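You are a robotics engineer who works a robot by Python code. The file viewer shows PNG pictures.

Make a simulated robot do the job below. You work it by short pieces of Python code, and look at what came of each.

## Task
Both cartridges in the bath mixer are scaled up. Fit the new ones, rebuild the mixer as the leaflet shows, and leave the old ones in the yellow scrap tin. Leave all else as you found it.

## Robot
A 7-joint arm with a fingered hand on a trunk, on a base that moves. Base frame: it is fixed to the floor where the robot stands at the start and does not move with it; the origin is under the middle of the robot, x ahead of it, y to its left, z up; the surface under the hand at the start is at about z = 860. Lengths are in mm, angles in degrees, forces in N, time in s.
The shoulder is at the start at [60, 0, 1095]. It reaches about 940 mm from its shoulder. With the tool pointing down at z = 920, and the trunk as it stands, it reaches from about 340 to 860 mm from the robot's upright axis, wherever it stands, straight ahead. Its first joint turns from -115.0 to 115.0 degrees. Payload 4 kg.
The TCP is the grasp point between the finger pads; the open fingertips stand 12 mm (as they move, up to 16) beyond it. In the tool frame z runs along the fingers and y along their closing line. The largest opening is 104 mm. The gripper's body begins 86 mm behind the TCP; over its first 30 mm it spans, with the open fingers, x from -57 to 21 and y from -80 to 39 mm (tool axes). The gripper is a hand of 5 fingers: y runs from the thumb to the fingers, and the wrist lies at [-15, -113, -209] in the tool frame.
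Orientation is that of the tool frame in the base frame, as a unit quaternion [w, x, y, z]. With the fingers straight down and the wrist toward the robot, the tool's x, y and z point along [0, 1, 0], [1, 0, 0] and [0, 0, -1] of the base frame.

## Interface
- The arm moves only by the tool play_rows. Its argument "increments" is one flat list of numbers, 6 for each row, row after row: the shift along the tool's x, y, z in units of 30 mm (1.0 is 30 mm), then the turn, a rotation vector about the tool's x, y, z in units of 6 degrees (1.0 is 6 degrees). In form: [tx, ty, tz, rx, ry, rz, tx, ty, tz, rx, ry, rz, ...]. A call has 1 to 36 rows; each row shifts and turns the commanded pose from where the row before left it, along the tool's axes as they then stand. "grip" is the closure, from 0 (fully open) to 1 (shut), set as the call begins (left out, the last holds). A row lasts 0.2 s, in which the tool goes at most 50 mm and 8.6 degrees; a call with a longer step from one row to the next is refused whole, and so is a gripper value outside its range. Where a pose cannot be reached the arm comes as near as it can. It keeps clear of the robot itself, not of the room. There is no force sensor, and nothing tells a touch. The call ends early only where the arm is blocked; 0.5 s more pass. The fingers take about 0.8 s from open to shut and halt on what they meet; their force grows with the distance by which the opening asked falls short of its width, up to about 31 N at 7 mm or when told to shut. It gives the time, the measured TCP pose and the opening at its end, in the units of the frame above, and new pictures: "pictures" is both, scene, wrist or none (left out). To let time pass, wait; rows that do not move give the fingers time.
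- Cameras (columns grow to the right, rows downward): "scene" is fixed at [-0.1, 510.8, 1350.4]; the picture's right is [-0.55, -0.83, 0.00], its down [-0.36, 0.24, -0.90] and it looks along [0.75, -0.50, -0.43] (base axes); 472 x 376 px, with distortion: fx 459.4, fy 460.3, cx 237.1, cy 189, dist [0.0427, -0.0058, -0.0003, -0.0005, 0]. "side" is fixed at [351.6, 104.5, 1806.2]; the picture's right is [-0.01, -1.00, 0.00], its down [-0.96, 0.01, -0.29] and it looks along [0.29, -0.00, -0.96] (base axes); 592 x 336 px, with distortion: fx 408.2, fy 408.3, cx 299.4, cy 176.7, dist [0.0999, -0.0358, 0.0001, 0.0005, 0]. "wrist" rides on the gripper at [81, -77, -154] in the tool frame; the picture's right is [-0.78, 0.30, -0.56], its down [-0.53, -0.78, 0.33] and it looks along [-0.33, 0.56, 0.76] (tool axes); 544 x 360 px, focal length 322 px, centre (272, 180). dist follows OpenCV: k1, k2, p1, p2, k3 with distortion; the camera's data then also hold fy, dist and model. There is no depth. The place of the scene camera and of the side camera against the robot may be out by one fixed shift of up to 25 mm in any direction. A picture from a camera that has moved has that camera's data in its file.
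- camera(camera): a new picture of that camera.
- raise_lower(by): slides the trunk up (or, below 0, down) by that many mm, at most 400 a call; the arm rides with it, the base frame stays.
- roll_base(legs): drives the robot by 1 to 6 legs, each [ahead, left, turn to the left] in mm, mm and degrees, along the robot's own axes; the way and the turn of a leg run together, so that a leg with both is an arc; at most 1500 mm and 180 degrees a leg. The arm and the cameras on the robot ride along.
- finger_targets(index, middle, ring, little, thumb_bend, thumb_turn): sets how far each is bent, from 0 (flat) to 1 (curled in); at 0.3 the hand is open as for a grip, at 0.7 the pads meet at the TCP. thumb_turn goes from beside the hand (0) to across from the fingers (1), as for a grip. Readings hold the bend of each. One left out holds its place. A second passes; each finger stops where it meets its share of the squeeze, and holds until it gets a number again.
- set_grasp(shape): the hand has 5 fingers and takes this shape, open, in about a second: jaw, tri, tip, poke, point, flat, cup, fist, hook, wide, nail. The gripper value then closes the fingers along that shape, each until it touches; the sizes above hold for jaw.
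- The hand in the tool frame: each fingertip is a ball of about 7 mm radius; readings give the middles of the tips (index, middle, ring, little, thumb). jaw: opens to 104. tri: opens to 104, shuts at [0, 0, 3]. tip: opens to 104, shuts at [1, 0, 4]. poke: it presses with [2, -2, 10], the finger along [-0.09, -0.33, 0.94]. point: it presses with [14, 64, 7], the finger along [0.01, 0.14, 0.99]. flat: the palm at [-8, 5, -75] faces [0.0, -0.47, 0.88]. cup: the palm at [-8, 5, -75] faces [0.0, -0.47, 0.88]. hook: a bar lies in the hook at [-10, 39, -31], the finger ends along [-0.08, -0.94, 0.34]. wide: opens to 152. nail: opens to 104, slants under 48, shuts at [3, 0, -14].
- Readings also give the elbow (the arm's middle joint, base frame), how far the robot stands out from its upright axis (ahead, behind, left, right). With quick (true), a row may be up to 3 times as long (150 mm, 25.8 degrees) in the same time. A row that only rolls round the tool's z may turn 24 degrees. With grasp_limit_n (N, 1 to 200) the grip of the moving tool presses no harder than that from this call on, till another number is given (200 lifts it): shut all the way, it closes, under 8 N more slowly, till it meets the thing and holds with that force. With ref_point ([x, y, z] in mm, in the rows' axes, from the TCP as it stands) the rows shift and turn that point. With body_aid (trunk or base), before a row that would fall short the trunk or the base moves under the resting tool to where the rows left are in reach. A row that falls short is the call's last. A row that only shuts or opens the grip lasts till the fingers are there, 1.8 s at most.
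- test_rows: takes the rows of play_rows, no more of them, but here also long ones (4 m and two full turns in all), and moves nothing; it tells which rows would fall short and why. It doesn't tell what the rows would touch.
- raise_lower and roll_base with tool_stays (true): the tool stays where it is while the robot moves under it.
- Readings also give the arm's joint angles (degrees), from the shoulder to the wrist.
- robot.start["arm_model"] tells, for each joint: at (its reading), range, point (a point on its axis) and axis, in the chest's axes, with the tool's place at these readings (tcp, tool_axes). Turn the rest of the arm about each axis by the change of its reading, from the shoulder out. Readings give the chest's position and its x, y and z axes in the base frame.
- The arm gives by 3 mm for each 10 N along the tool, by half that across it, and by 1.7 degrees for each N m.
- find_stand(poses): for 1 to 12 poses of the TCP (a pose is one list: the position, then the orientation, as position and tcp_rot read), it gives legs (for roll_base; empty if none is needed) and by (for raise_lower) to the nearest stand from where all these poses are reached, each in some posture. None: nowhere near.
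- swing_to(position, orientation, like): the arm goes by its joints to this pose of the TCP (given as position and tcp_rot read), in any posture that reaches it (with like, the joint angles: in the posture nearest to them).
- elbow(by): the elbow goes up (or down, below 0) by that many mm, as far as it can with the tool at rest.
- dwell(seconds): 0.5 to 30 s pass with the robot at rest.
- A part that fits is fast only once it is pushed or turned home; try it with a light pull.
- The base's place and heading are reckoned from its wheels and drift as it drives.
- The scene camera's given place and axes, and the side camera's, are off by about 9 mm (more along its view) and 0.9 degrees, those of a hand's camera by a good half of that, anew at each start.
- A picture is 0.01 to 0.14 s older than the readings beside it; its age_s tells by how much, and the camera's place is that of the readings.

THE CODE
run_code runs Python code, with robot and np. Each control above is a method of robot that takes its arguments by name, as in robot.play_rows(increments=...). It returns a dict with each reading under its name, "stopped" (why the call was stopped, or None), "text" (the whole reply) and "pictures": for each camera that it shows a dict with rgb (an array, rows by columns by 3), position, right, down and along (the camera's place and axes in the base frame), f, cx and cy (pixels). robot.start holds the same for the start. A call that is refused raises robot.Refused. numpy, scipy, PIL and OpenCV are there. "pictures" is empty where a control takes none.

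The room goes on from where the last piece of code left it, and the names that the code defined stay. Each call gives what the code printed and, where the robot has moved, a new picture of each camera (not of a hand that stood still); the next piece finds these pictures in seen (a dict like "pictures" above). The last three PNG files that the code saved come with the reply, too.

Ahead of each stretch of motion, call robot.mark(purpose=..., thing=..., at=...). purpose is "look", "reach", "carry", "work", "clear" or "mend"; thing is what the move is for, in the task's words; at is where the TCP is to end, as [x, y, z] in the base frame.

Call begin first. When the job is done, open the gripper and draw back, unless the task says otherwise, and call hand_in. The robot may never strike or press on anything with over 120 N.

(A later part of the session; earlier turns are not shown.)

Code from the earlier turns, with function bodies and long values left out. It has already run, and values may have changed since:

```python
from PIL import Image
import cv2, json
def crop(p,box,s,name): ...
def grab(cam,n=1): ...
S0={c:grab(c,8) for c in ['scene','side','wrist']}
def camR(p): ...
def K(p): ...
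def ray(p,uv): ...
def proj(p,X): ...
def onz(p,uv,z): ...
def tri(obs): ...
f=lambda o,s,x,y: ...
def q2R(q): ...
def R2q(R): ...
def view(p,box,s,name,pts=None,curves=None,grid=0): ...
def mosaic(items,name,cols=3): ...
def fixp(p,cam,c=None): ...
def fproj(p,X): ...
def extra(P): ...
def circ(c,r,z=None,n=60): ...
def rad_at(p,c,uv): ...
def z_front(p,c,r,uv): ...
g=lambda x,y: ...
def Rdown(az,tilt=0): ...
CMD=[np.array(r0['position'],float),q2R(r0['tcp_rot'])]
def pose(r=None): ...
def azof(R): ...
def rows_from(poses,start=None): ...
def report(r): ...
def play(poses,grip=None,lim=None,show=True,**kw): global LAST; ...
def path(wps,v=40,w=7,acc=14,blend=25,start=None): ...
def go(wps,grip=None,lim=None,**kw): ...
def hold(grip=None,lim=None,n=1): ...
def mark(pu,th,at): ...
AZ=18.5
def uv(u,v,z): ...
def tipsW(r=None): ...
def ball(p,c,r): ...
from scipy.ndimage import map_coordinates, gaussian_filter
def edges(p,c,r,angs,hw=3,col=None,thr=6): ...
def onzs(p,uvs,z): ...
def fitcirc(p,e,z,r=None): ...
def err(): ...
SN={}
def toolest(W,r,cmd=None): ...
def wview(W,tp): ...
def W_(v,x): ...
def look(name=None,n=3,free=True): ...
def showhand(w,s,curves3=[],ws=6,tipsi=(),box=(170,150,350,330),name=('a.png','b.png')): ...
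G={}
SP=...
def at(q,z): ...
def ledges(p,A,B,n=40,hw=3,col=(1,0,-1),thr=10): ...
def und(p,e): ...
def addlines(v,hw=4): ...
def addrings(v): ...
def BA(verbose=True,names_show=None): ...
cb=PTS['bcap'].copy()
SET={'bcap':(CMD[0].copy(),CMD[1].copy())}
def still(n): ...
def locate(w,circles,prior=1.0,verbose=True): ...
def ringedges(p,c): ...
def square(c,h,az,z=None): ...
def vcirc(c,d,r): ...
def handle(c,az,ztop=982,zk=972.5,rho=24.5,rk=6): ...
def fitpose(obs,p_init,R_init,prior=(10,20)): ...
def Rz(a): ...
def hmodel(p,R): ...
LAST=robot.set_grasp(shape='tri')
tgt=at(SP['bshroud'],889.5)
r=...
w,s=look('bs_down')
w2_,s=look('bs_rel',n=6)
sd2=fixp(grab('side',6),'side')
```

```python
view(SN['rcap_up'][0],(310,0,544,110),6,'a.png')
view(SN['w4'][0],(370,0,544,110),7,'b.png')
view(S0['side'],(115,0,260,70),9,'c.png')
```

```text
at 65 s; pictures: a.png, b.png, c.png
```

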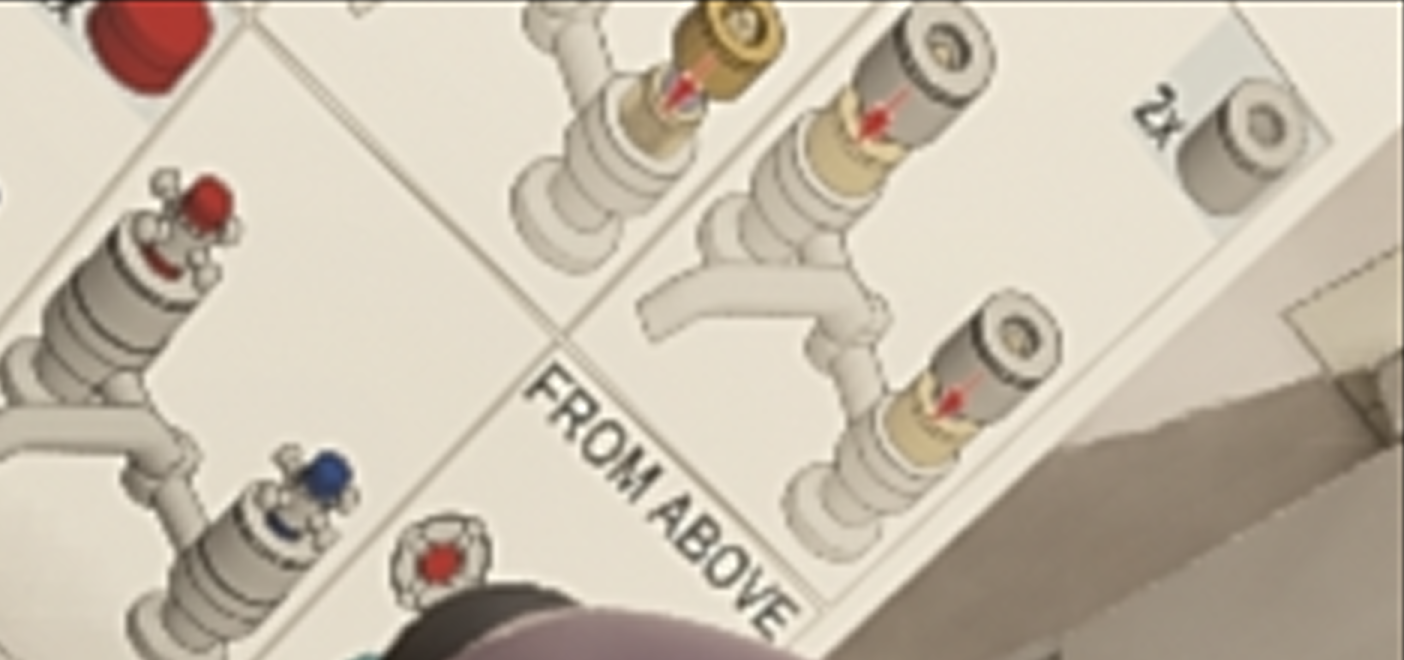

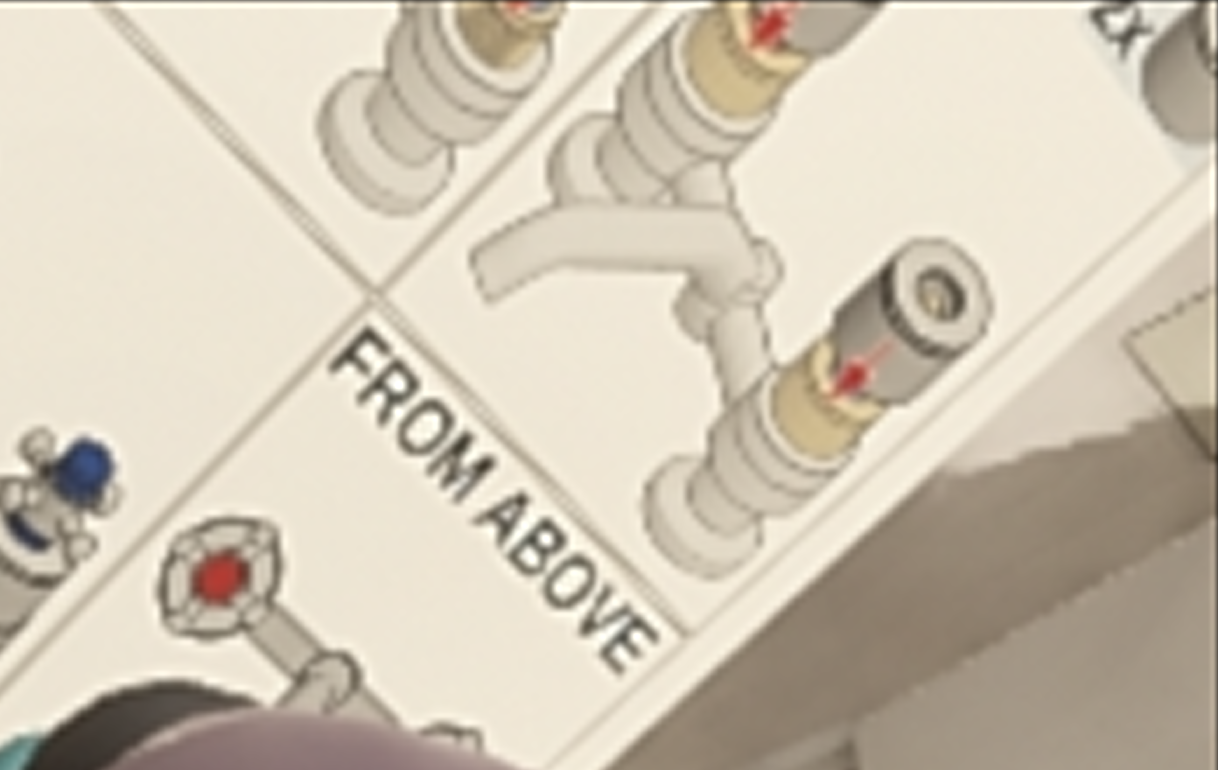

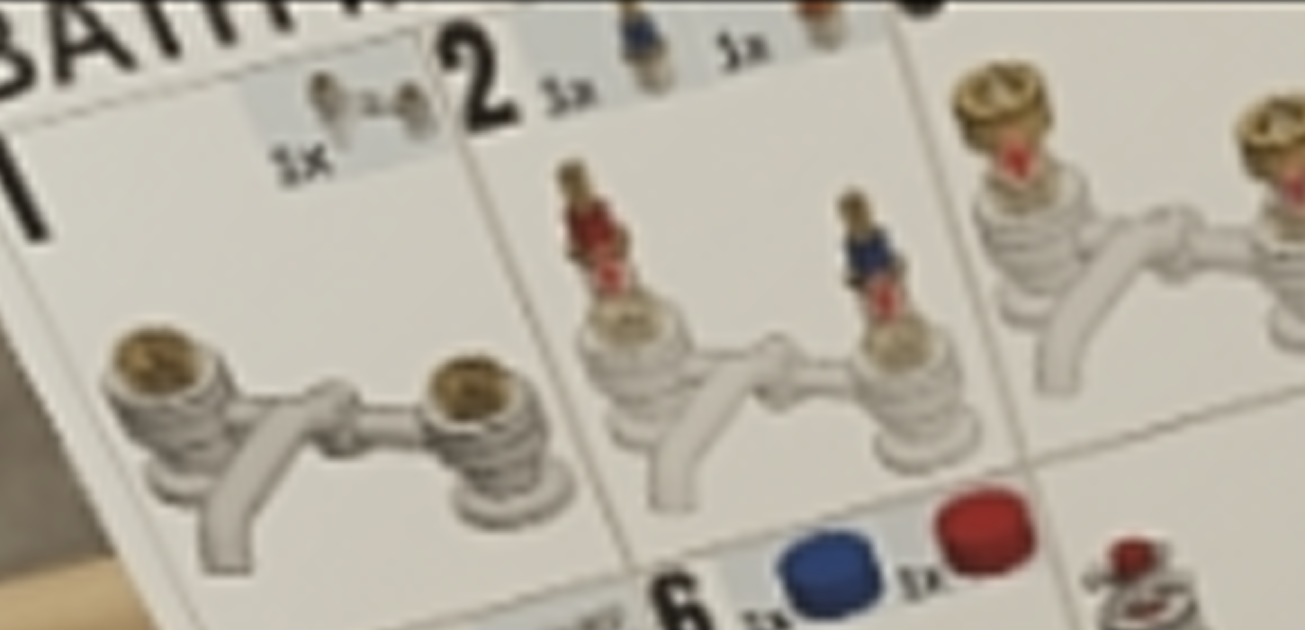

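```python
RN=Rdown(-26.5)
tgt=at(cb,945)+1.0*RN[:,1]
mark('reach','blue brass nut',tgt)
r=go([(at(CMD[0],945),None,22),(at(CMD[0]+(tgt-CMD[0])*0.25,1015),Rdown(0)),(at(tgt,1015),RN),(at(tgt,968),None,22),(tgt,None,9)],grip=0.38); print(r['fingertips'])
w,s=look('bn_pre'); w=locate(w,[ringedges(w,cb)]); print(w['tool'][1].T@(at(cb,941)-w['tool'][0]))
showhand(w,s,[circ(cb,21.3,950),circ(cb,21.3,929)],box=(170,140,370,340),ws=5,name=('c.png','b.png'))
r=hold(grip=1,lim=20); print(r['fingertips']); G['bnut']=(CMD[0].copy(),CMD[1].copy())
w,s=look('bn_grip',free=False); w=locate(w,[ringedges(w,cb)],prior=2)
mark('work','blue brass nut',CMD[0]+[0,0,3])
r=go([(CMD[0]+[0,0,3],None,1.5)]); print(r['fingertips'])
w,s=look('bn_up1',free=False); w=locate(w,[ringedges(w,cb)],prior=2); showhand(w,s,[circ(cb,21.3,950),circ(cb,21.3,929)],box=(170,140,370,340),ws=5)
```

```text
t 68.8 pos [613.1  22.9 944.1] az -26.4 err [ 0.74  0.84 -0.9 ] [-0.32  0.07  0.1 ] w 64.4 stop None
[[8.7, 39.2, 4.3], [-8.0, 39.3, 3.9], [-25.4, -6.7, -54.9], [-35.9, -8.2, -61.7], [-0.1, -40.0, 2.9]]
shift [1.31 0.58 0.13] tool [613.22  23.21 944.49] vs cmd [ 0.85  1.15 -0.51] sd [0.12 0.19 0.47]
[-1.39 -1.25  3.5 ]
t 70.8 pos [612.9  22.8 943.6] az -26.2 err [ 0.54  0.74 -1.4 ] [-0.32  0.07  0.26] w 32.3 stop None
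[[9.1, 22.8, 4.3], [-8.8, 23.3, 4.2], [-25.4, -6.1, -60.9], [-35.8, -7.1, -66.5], [-0.1, -26.4, 2.6]]
shift [1.57 0.39 0.19] tool [613.08  23.12 943.84] vs cmd [ 0.72  1.06 -1.16] sd [0.12 0.2  0.48]
t 71.5 pos [612.9  22.7 944.2] az -26.4 err [ 0.54  0.64 -3.8 ] [-0.38  0.17  0.1 ] w 31.7 stop None
[[9.2, 22.5, 3.0], [-8.8, 23.3, 4.2], [-24.7, -6.2, -63.5], [-36.9, -5.9, -70.3], [-0.1, -26.4, 2.6]]
shift [1.58 0.42 0.14] tool [613.07  22.99 944.42] vs cmd [ 0.71  0.93 -3.58] sd [0.12 0.2  0.48]
at 71 s; pictures: scene, wrist, side, c.png, a.png, b.png
```

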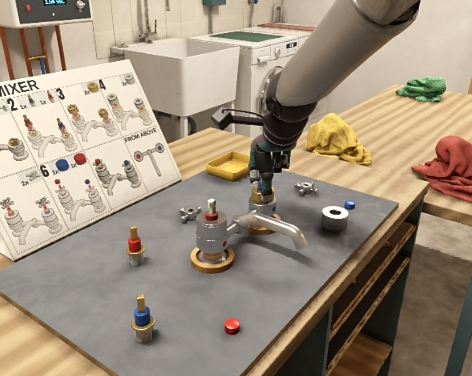

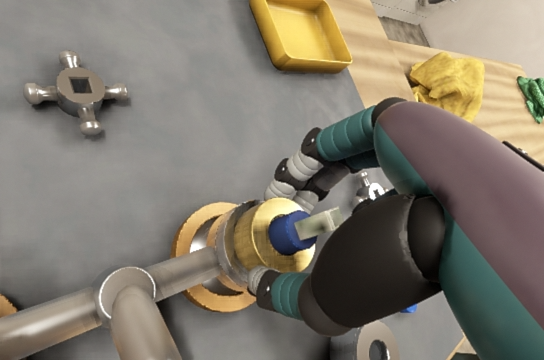

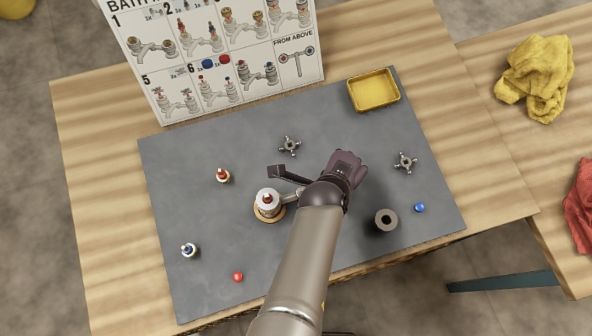

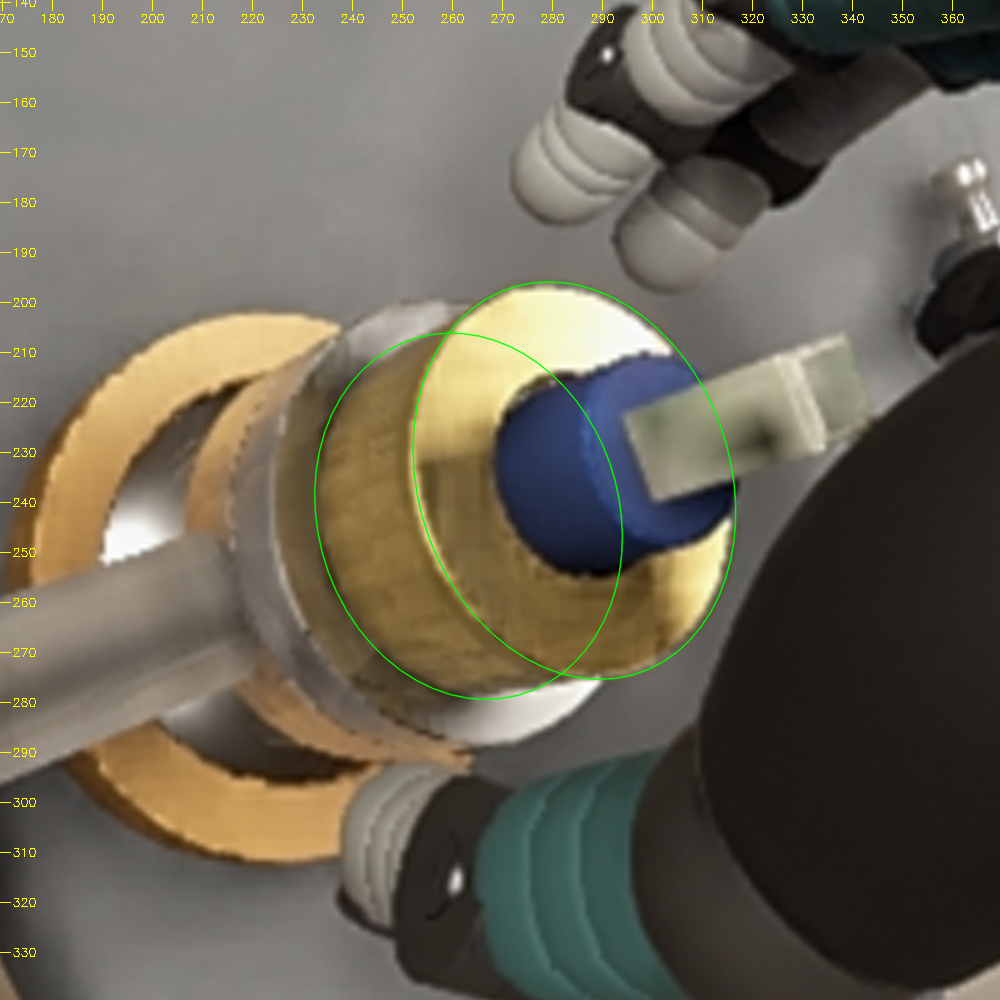

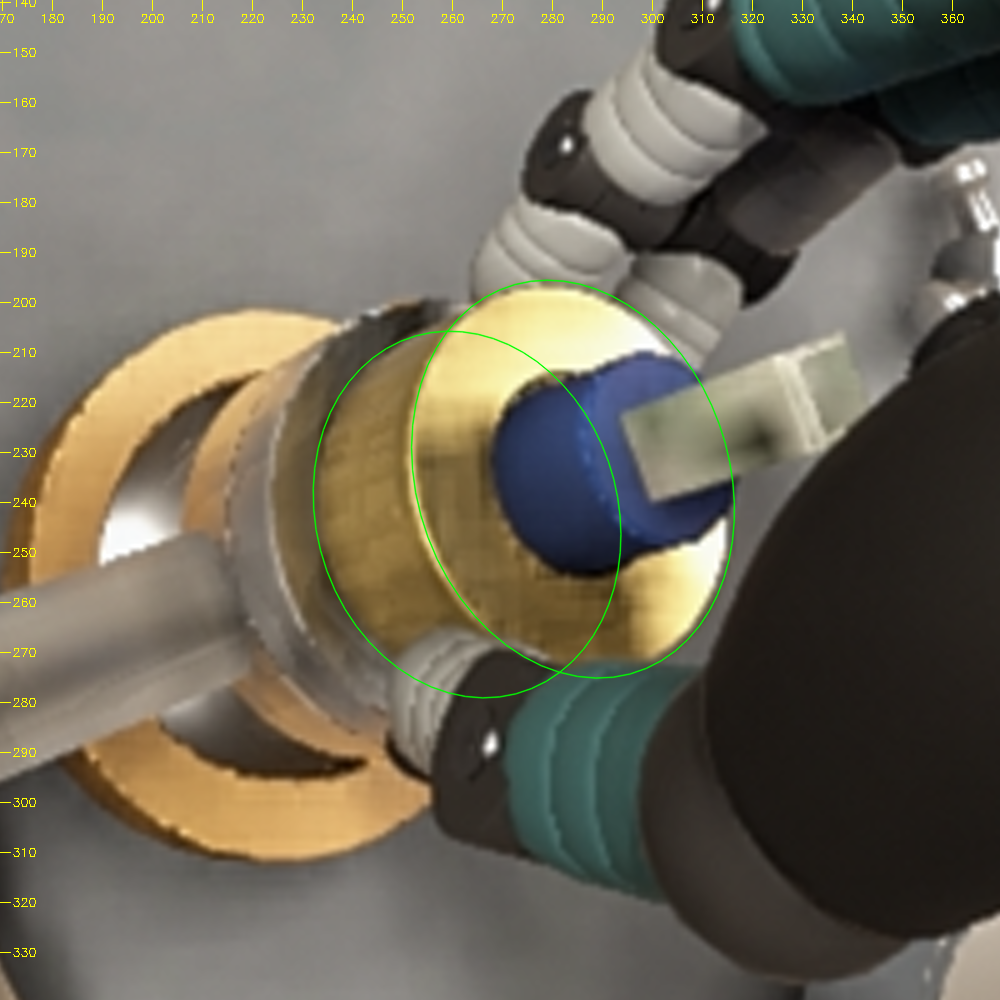

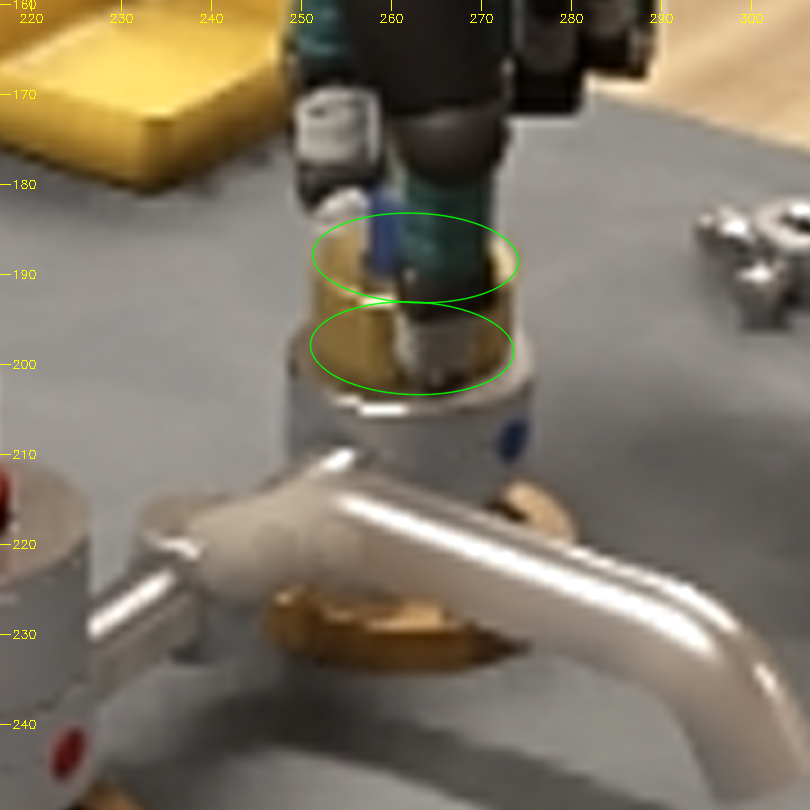

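```python
def turn_poses(c,deg,dz=0,step=8,start=None,dc=(0,0,0)):
    p,R=CMD if start is None else start; n=int(np.ceil(abs(deg)/step))+1; out=[]
    wts=np.ones(n);wts[0]=wts[-1]=0.5; ts=np.cumsum(wts)/wts.sum()
    for t in ts:
        Q=Rz(deg*t); q=at(c,p[2])+Q@(p-at(c,p[2]))+[0,0,dz*t]+np.array(dc)*t; out.append((q,Q@R))
    return out
print(LAST['text'])
for d in (120,150,180,-40,-70):
    print(d,robot.test_rows(increments=rows_from(turn_poses(cb,d,step=8)))['text'].split('\n')[0])
mark('work','blue brass nut',CMD[0])
cc=cb-[0.6,0.9,0]
P_=turn_poses(cc,45,dz=0,step=6,start=(CMD[0]-[0,0,1.5],CMD[1]),dc=(1.0,0.6,0))
r=play(P_,grip=1,lim=30); print(r['fingertips'],r['joint angles'])
w,s=look('bn_t1',free=False); w=locate(w,[ringedges(w,cb)],prior=2); showhand(w,s,[circ(cb,21,950),circ(cb,21,929)],box=(170,140,370,340),ws=5)
```

```text
time_s: 71.5
position: [612.9, 22.7, 944.2]
tcp_rot: [0.002, 0.85, 0.527, -0.003]
width: 31.7
shape: tri
bend: [0.58, 0.58, 1.0, 1.0, 0.56, 1.0]
fingertips: [[9.2, 22.5, 3.0], [-8.8, 23.3, 4.2], [-24.7, -6.2, -63.5], [-36.9, -5.9, -70.3], [-0.1, -26.4, 2.6]]
joint angles: [-37.2, 38.7, -39.6, 99.9, 6.5, 17.3, 31.6]
elbow: [233.7, 134.5, 1366.1]
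joints allow a turn about the tool's z of: [140.0, -210.0]
trunk travel left (down, up): [-675.0, 315.0]
robot x, y, heading: [-0.3, 1.2, -0.1]
stands out: [667.0, 276.0, 276.0, 276.0]
chest position: [2.1, 1.4, 1094.5]
chest axes: [[1.0, 0.0, -0.0021], [0.0, 1.0, -0.0013], [0.0021, 0.0013, 1.0]]
120 every row is in reach
150 every row is in reach
180 every row is in reach
-40 every row is in reach
-70 every row is in reach
t 73.8 pos [612.7  24.7 944.7] az 18.6 err [ 0.09  1.12 -1.8 ] [-0.16 -0.03  0.05] w 26.5 stop None
[[10.1, 21.9, 4.3], [-9.2, 21.9, 3.8], [-25.7, -5.2, -64.9], [-36.9, -5.9, -70.3], [-0.9, -24.9, 3.8]] [22.3, 34.9, 25.0, 99.6, 1.2, 13.5, -25.3]
shift [-0.42 -0.14  0.17] tool [612.    24.4  944.66] vs cmd [-0.6   0.82 -1.84] sd [0.19 0.15 0.49]
at 74 s; pictures: scene, wrist, side, a.png, b.png
```

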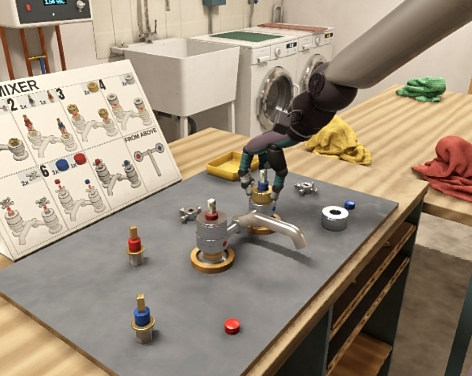

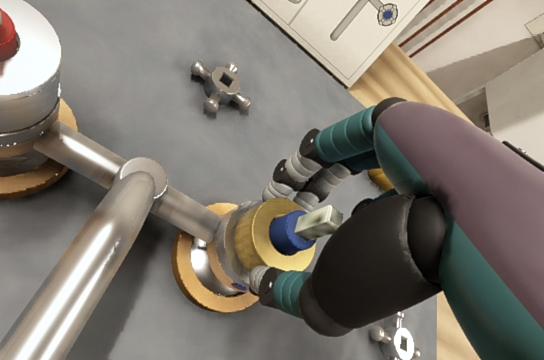

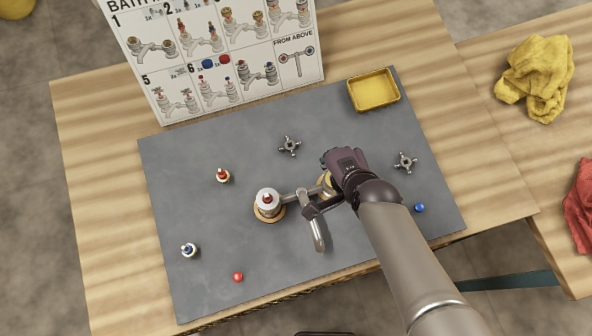

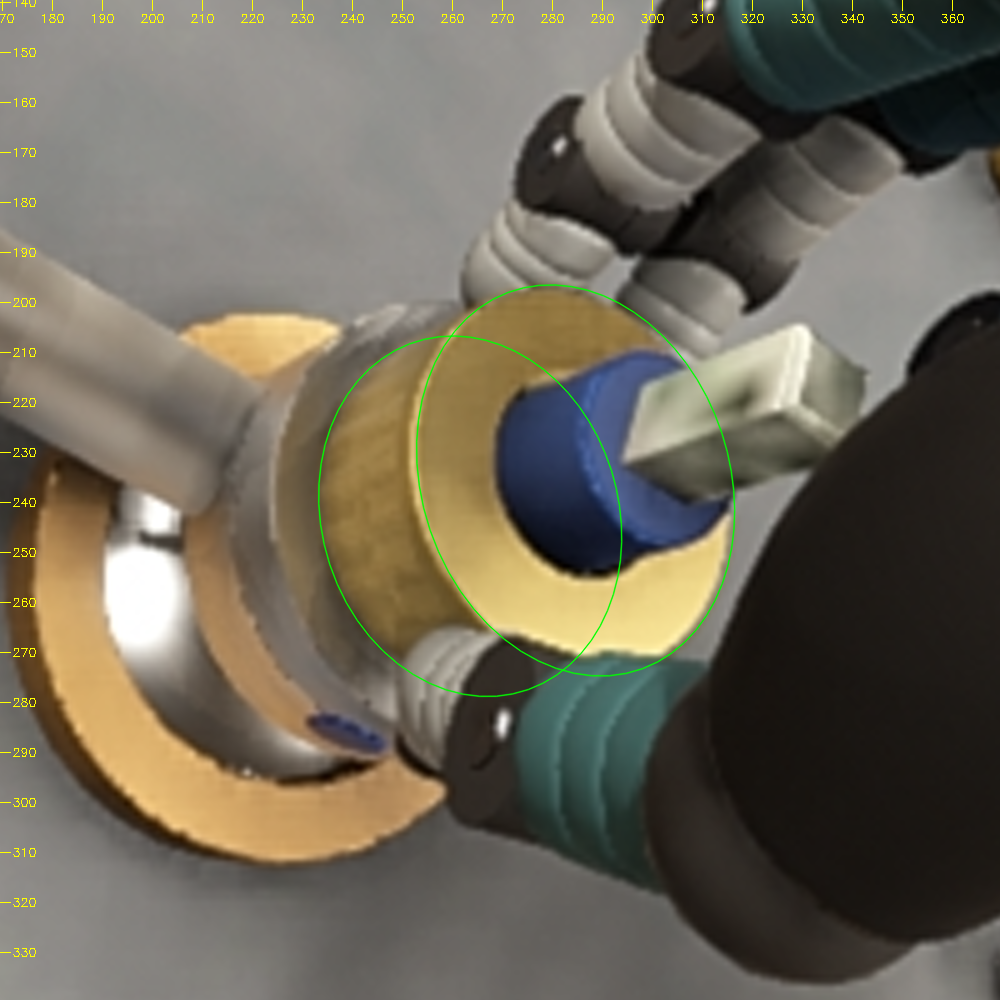

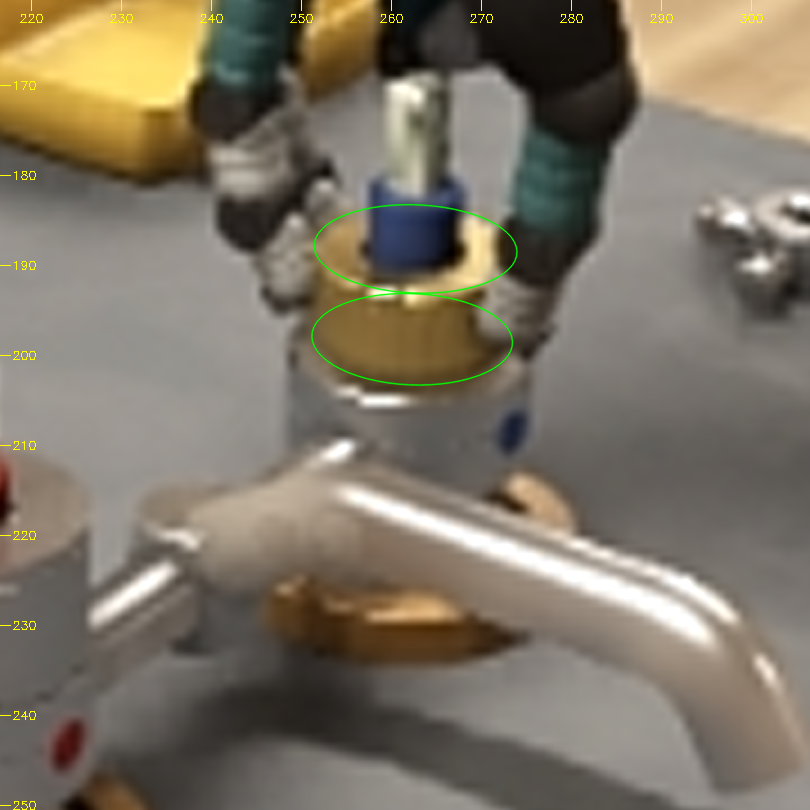

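```python
def unwrap(w,c,r,z0,z1,a0,a1,rel=True):
    a=np.radians(np.arange(a0,a1,0.25)+(azof(w['tool'][1]) if rel else 0));z=np.arange(z1,z0,-0.1)
    A,Zz=np.meshgrid(a,z);X=np.stack([c[0]+r*np.cos(A),c[1]+r*np.sin(A),Zz],-1).reshape(-1,3)
    u_=fproj(w,X).reshape(A.shape+(2,)).astype(np.float32)
    return cv2.remap(np.asarray(w['rgb']),u_[...,0],u_[...,1],cv2.INTER_CUBIC)
def getw(n,c=None,prior=2):
    w=fixp(SN[n][0],'wrist'); return w if c is None else locate(w,[ringedges(w,c)],prior=prior,verbose=False)
def enh(im):
    g=im.astype(float).mean(2); g=g-gaussian_filter(g,18); return np.clip(128+g*9,0,255).astype(np.uint8)
ims=[unwrap(getw(n,cb),cb,20.8,926,953,60,200) for n in ['bn_pre','bn_up1','bn_t1']]
Image.fromarray(np.hstack([np.vstack(ims),np.repeat(np.vstack([enh(i) for i in ims])[...,None],3,2)])).save('a.png')
```

```text
at 74 s; pictures: a.png
```

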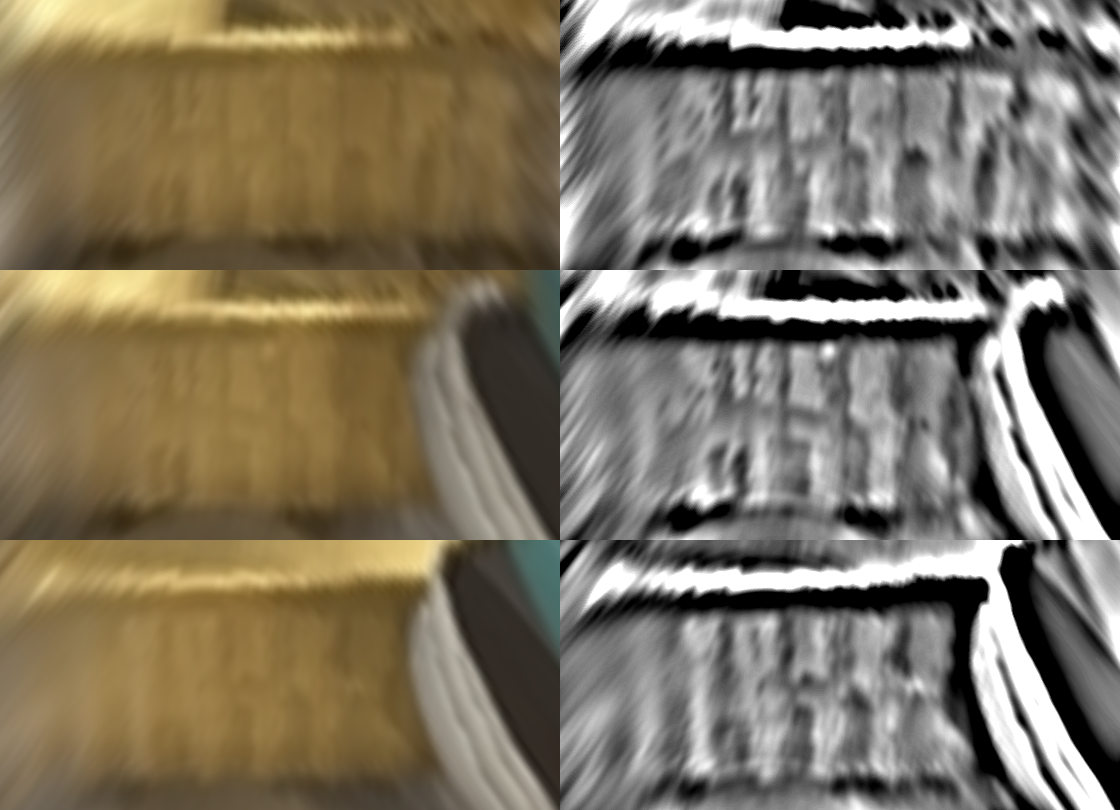

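```python
cc=cb-[-0.2,0.6,0]
P_=turn_poses(cc,45,dz=1.5,step=7)
r=play(P_); print(r['fingertips'],r['joint angles'])
w,s=look('bn_t2',free=False); w=locate(w,[ringedges(w,cb)],prior=2); showhand(w,s,[circ(cb,21,950),circ(cb,21,929)],box=(170,140,370,340),ws=5)
```

```text
t 75.8 pos [610.4  23.5 944.9] az 63.2 err [-0.74 -0.25 -3.1 ] [-0.14 -0.09 -0.32] w 25.6 stop None
[[7.7, 22.0, 4.4], [-10.5, 22.8, 4.4], [-25.7, -5.2, -64.9], [-36.9, -5.9, -70.3], [0.4, -24.6, 3.3]] [40.6, 52.4, 50.6, 83.9, -4.2, 43.0, -69.3]
shift [-1.09 -0.29 -0.16] tool [610.35  24.38 945.09] vs cmd [-0.8   0.63 -2.91] sd [0.23 0.1  0.58]
at 76 s; pictures: scene, wrist, side, a.png, b.png
```

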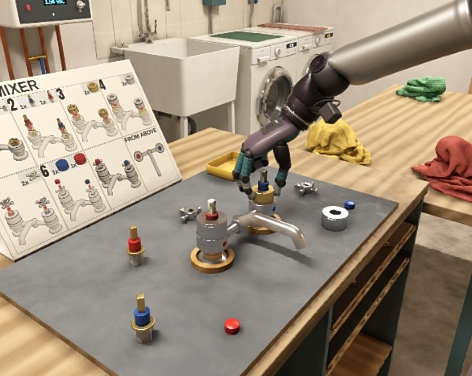

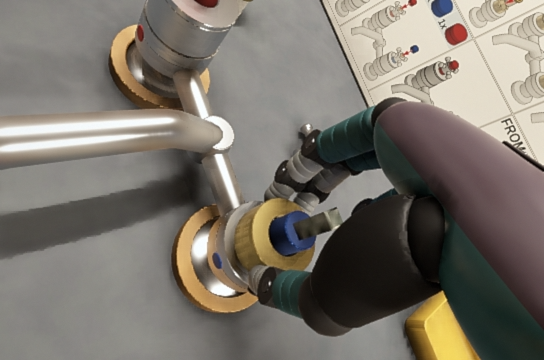

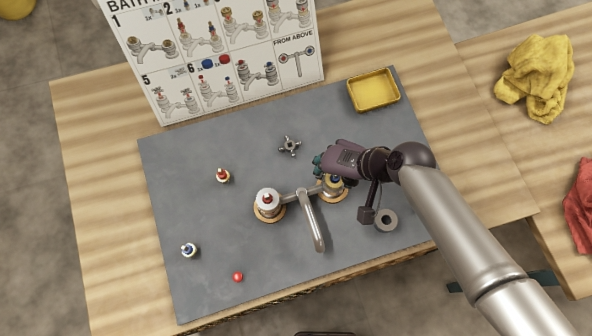

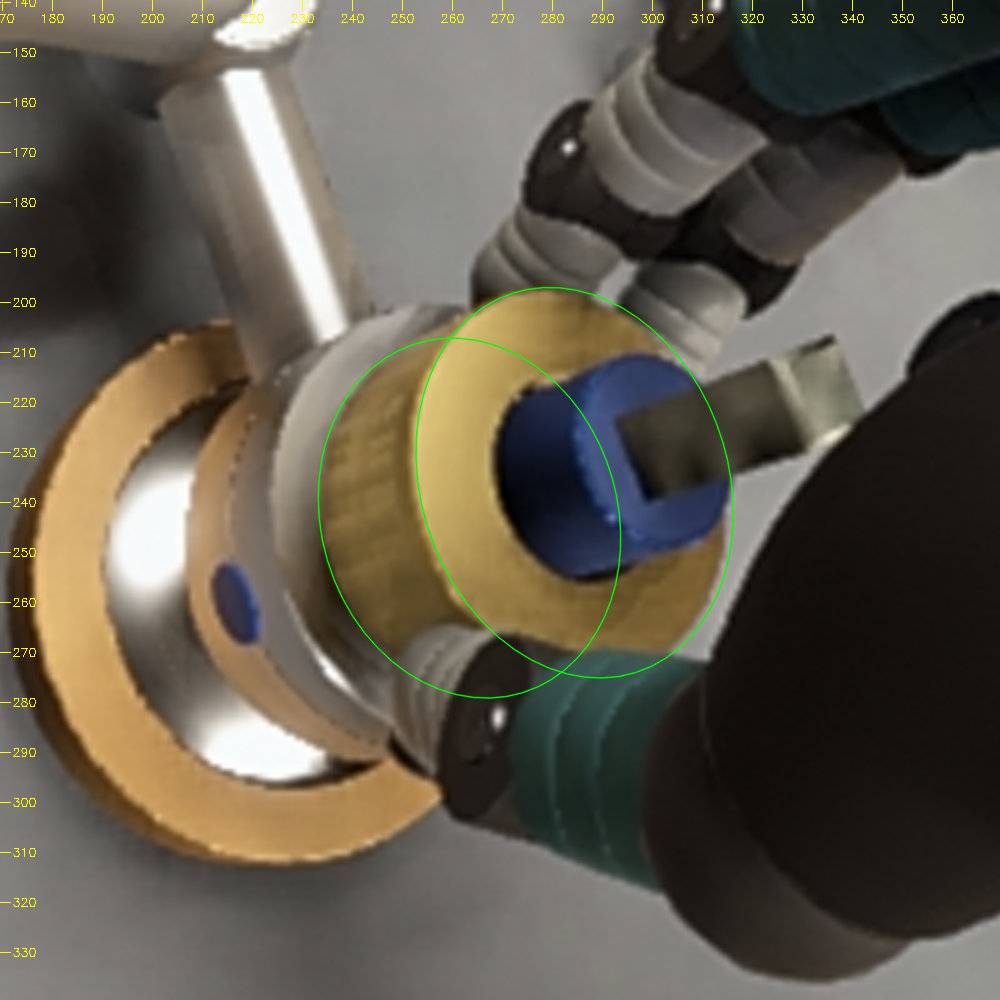

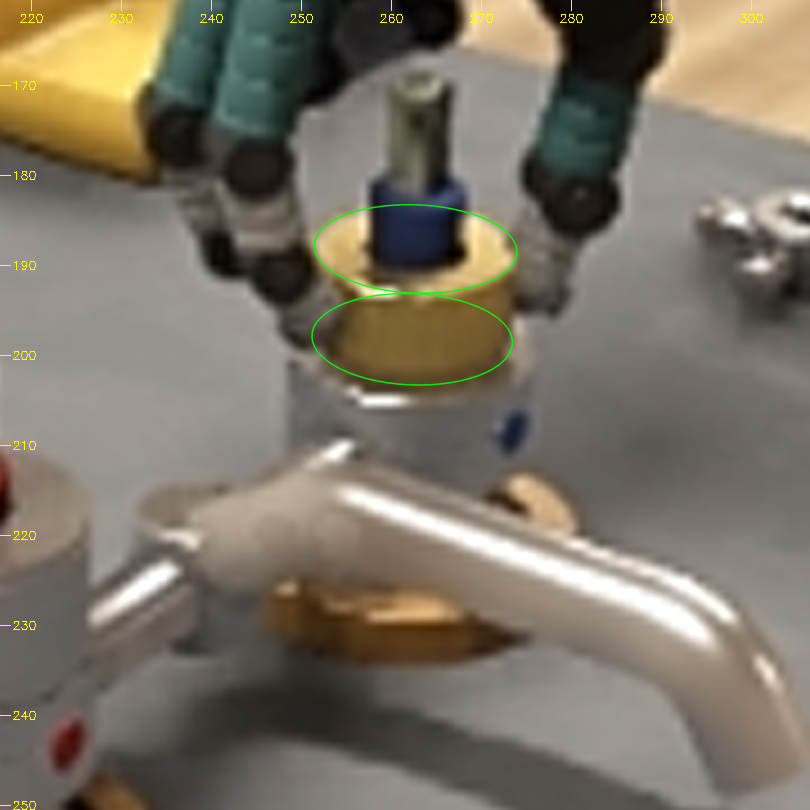

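```python
print(LAST['text'].split('joints allow')[1].split('\n')[0])
P_=turn_poses(cc,75,dz=0.8,step=8)
print(robot.test_rows(increments=rows_from(P_))['text'].split('\n')[0])
r=play(P_); print(r['fingertips'],r['joint angles'],r['elbow'])
w,s=look('bn_t3',free=False); w=locate(w,[ringedges(w,cb)],prior=2); showhand(w,s,[circ(cb,21,950),circ(cb,21,929)],box=(170,140,370,340),ws=5)
```

```text
a turn about the tool's z of: [240.0, -120.0]
every row is in reach
t 78.4 pos [609.4  23.2 945.3] az 138.4 err [-0.35  1.32 -3.5 ] [ 0.05 -0.1  -0.09] w 25.3 stop None
[[7.7, 22.0, 4.4], [-10.5, 22.8, 4.4], [-25.7, -5.2, -64.9], [-36.9, -5.9, -70.3], [-0.6, -24.7, 3.3]] [22.4, 70.6, 55.1, 45.5, -21.0, 102.2, -123.7] [364.4, -125.1, 1209.2]
shift [-1.02  0.78  0.04] tool [608.83  25.54 945.45] vs cmd [-0.92  3.66 -3.35] sd [0.16 0.29 0.73]
at 78 s; pictures: scene, wrist, side, a.png, b.png
```

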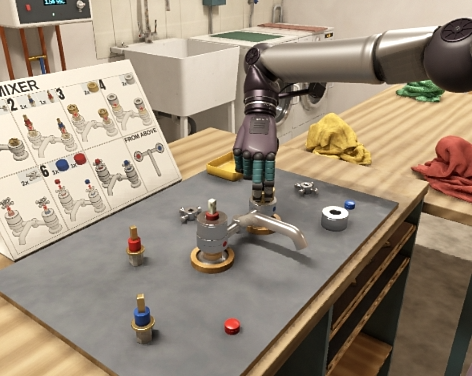

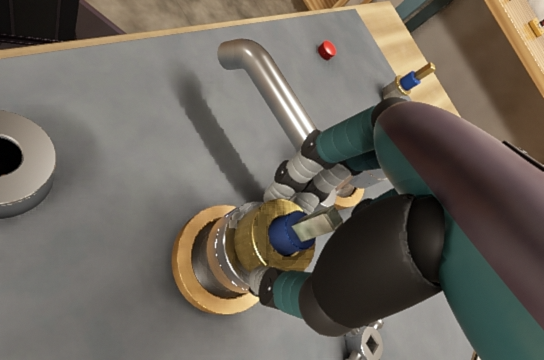

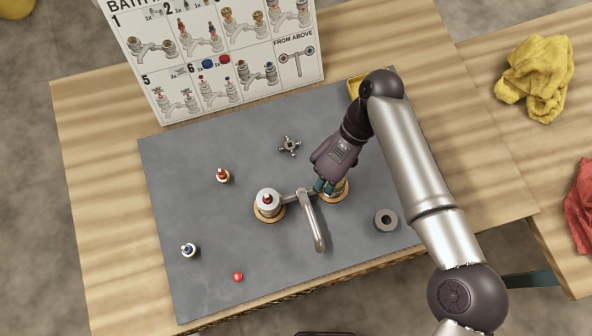

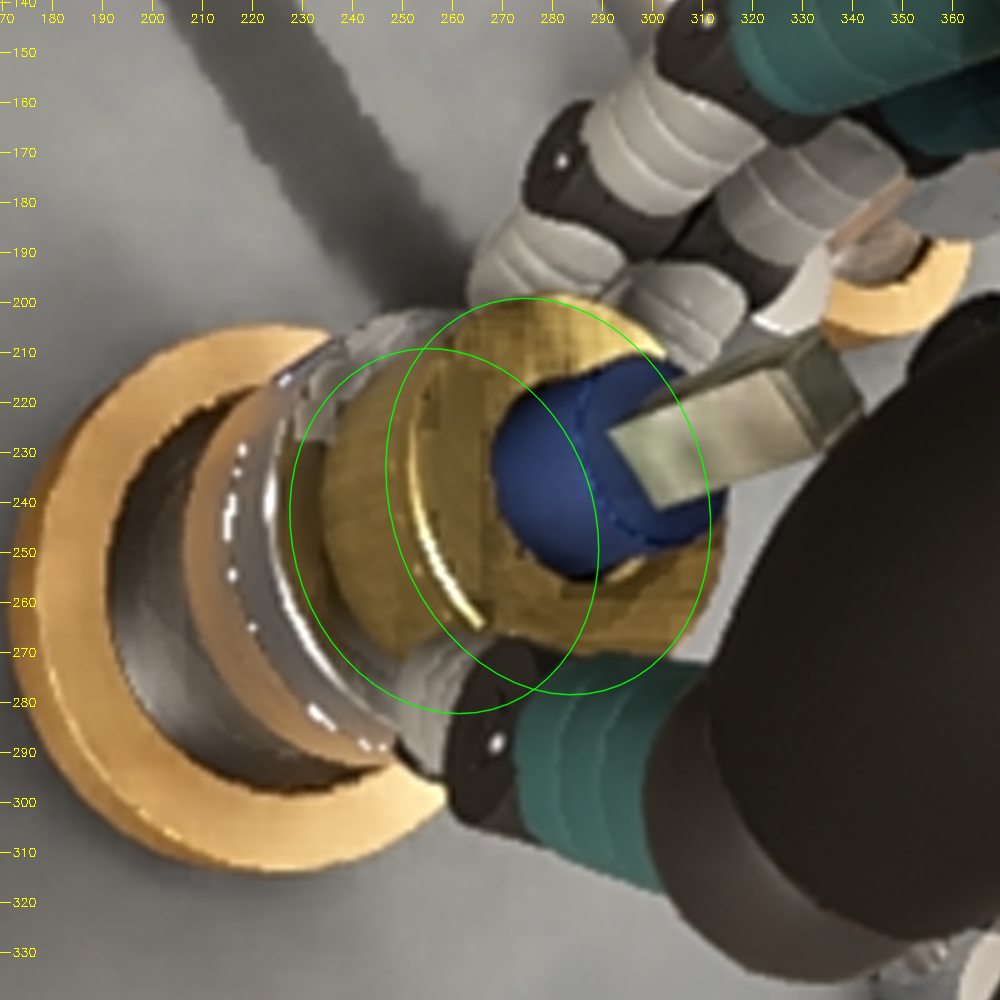

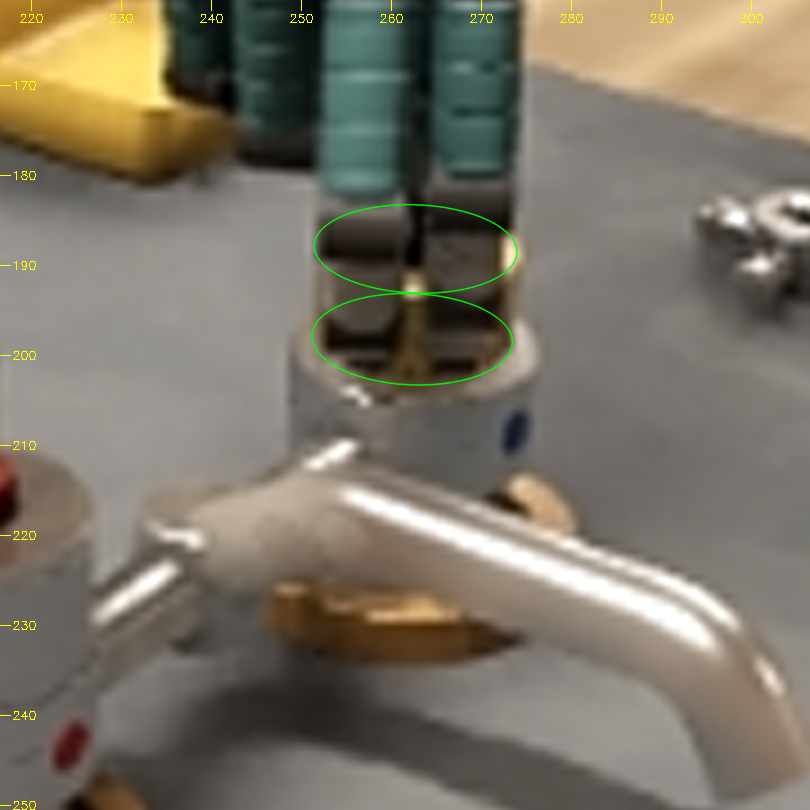

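```python
def roll_poses(deg,step,start=None):
    p,R=CMD if start is None else start; return turn_poses(p,deg,step=step,start=(p,R))
p1=at(cb,946.0)-[0.0,0.6,0]
P_=[(p1,CMD[1])]*3; P_+=roll_poses(-240,20,start=P_[-1])
P2=roll_poses(240,12,start=P_[-1])
print(robot.test_rows(increments=rows_from(P_))['text'].split('\n')[0])
mark('work','blue brass nut',p1)
r=play(P_,grip=0.44); print(r['fingertips'],r['joint angles'],r['elbow'])
w,s=look('bn_r1'); w=locate(w,[ringedges(w,cb)],prior=2); showhand(w,s,[circ(cb,21,951),circ(cb,21,930)],box=(170,140,370,340),ws=5)
```

```text
every row is in reach
t 82.5 pos [610.8  22.7 945.2] az -101.5 err [-0.67  0.79 -0.8 ] [0.01 0.11 0.02] w 58.2 stop None
[[9.6, 36.0, 3.9], [-8.5, 36.0, 4.3], [-24.6, -8.7, -55.5], [-36.0, -8.2, -62.2], [-0.5, -38.3, 2.9]] [-38.5, 58.2, -47.2, 69.2, 3.5, 75.3, 105.1] [296.8, 184.1, 1279.1]
shift [ 1.12 -1.36 -0.19] tool [610.78  21.83 945.01] vs cmd [-0.69 -0.08 -0.99] sd [0.18 0.22 0.63]
at 83 s; pictures: scene, wrist, side, a.png, b.png
```

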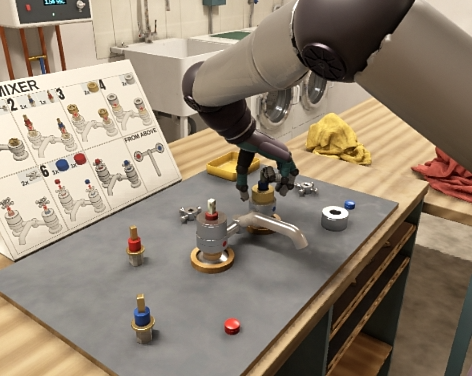

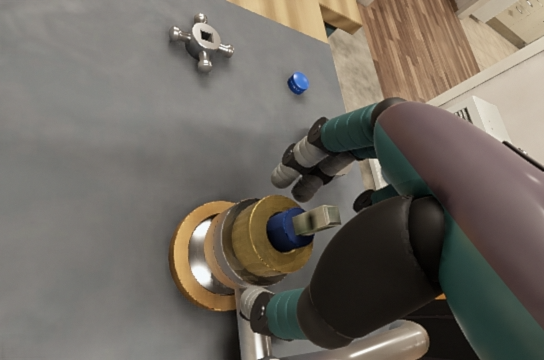

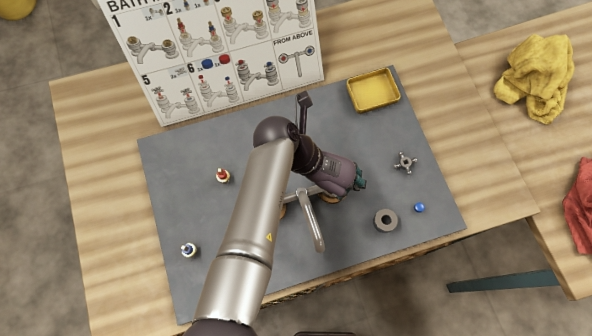

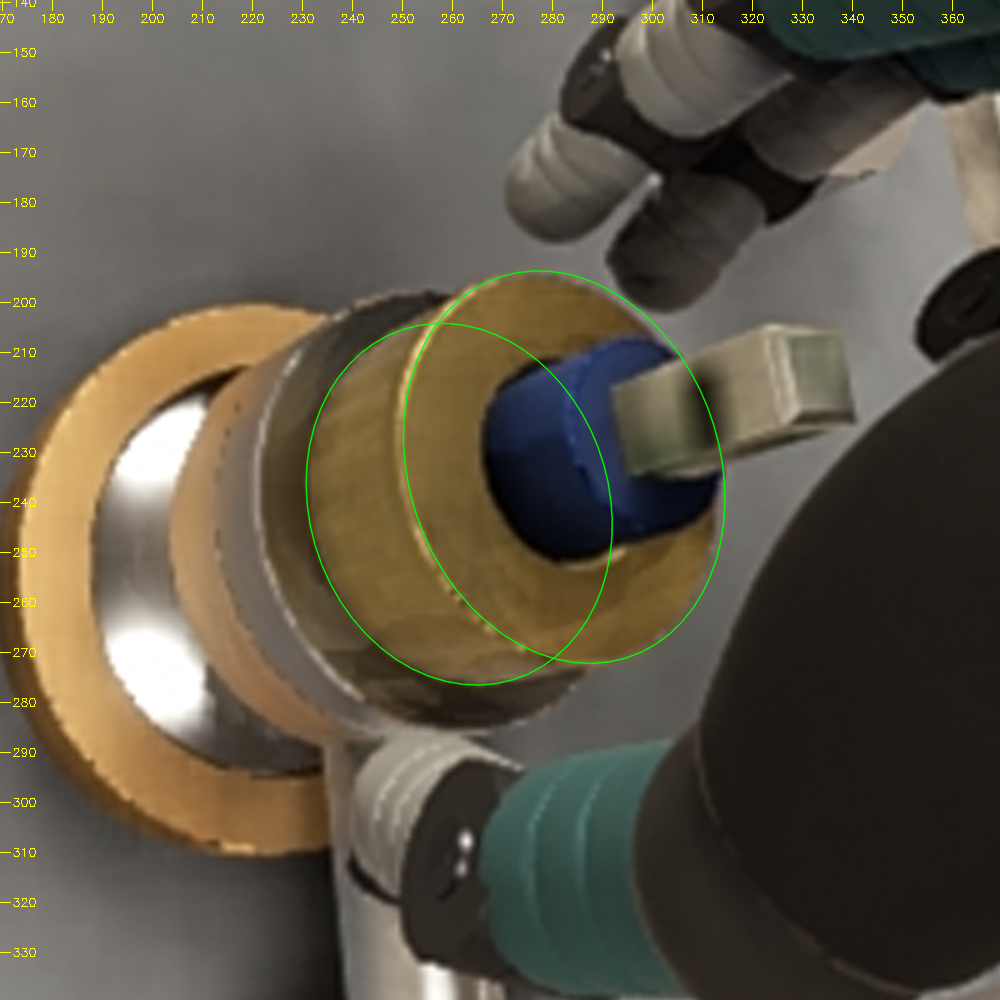

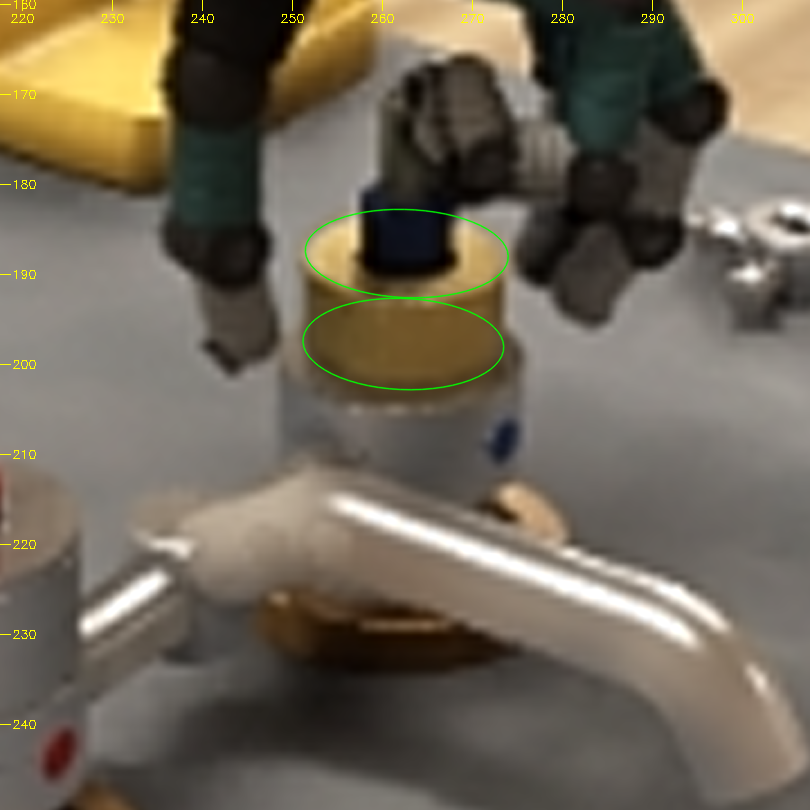

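```python
def zest(w): return w['tool'][0][2]
r=hold(grip=1,lim=25)
w,s=look('bn_g2',free=False); print(zest(w)); ims=[view(w,(215,185,350,295),4,None,grid=10)]
P_=[(CMD[0]+[0,0,2.0],CMD[1])]; P_+=roll_poses(120,12,start=P_[-1])
r=play(P_); w,s=look('bn_t4',free=False); print(zest(w),zest(w)-CMD[0][2]); ims.append(view(w,(215,185,350,295),4,None,grid=10))
Image.fromarray(np.hstack(ims)).save('c.png'); showhand(w,s,[circ(cb,21,951),circ(cb,21,930)],box=(170,140,370,340),ws=5)
```

```text
t 85.4 pos [610.8  22.4 945.2] az -101.6 err [-0.67  0.49 -0.8 ] [ 0.13  0.1  -0.09] w 29.7 stop None
944.7016733288326
t 88.4 pos [611.7  21.3 945.8] az 18.7 err [ 0.23 -0.61 -2.2 ] [-0.36 -0.3   0.21] w 28.5 stop None
946.2846158493337 -1.7153841506662957
at 88 s; pictures: scene, wrist, side, c.png, a.png, b.png
```

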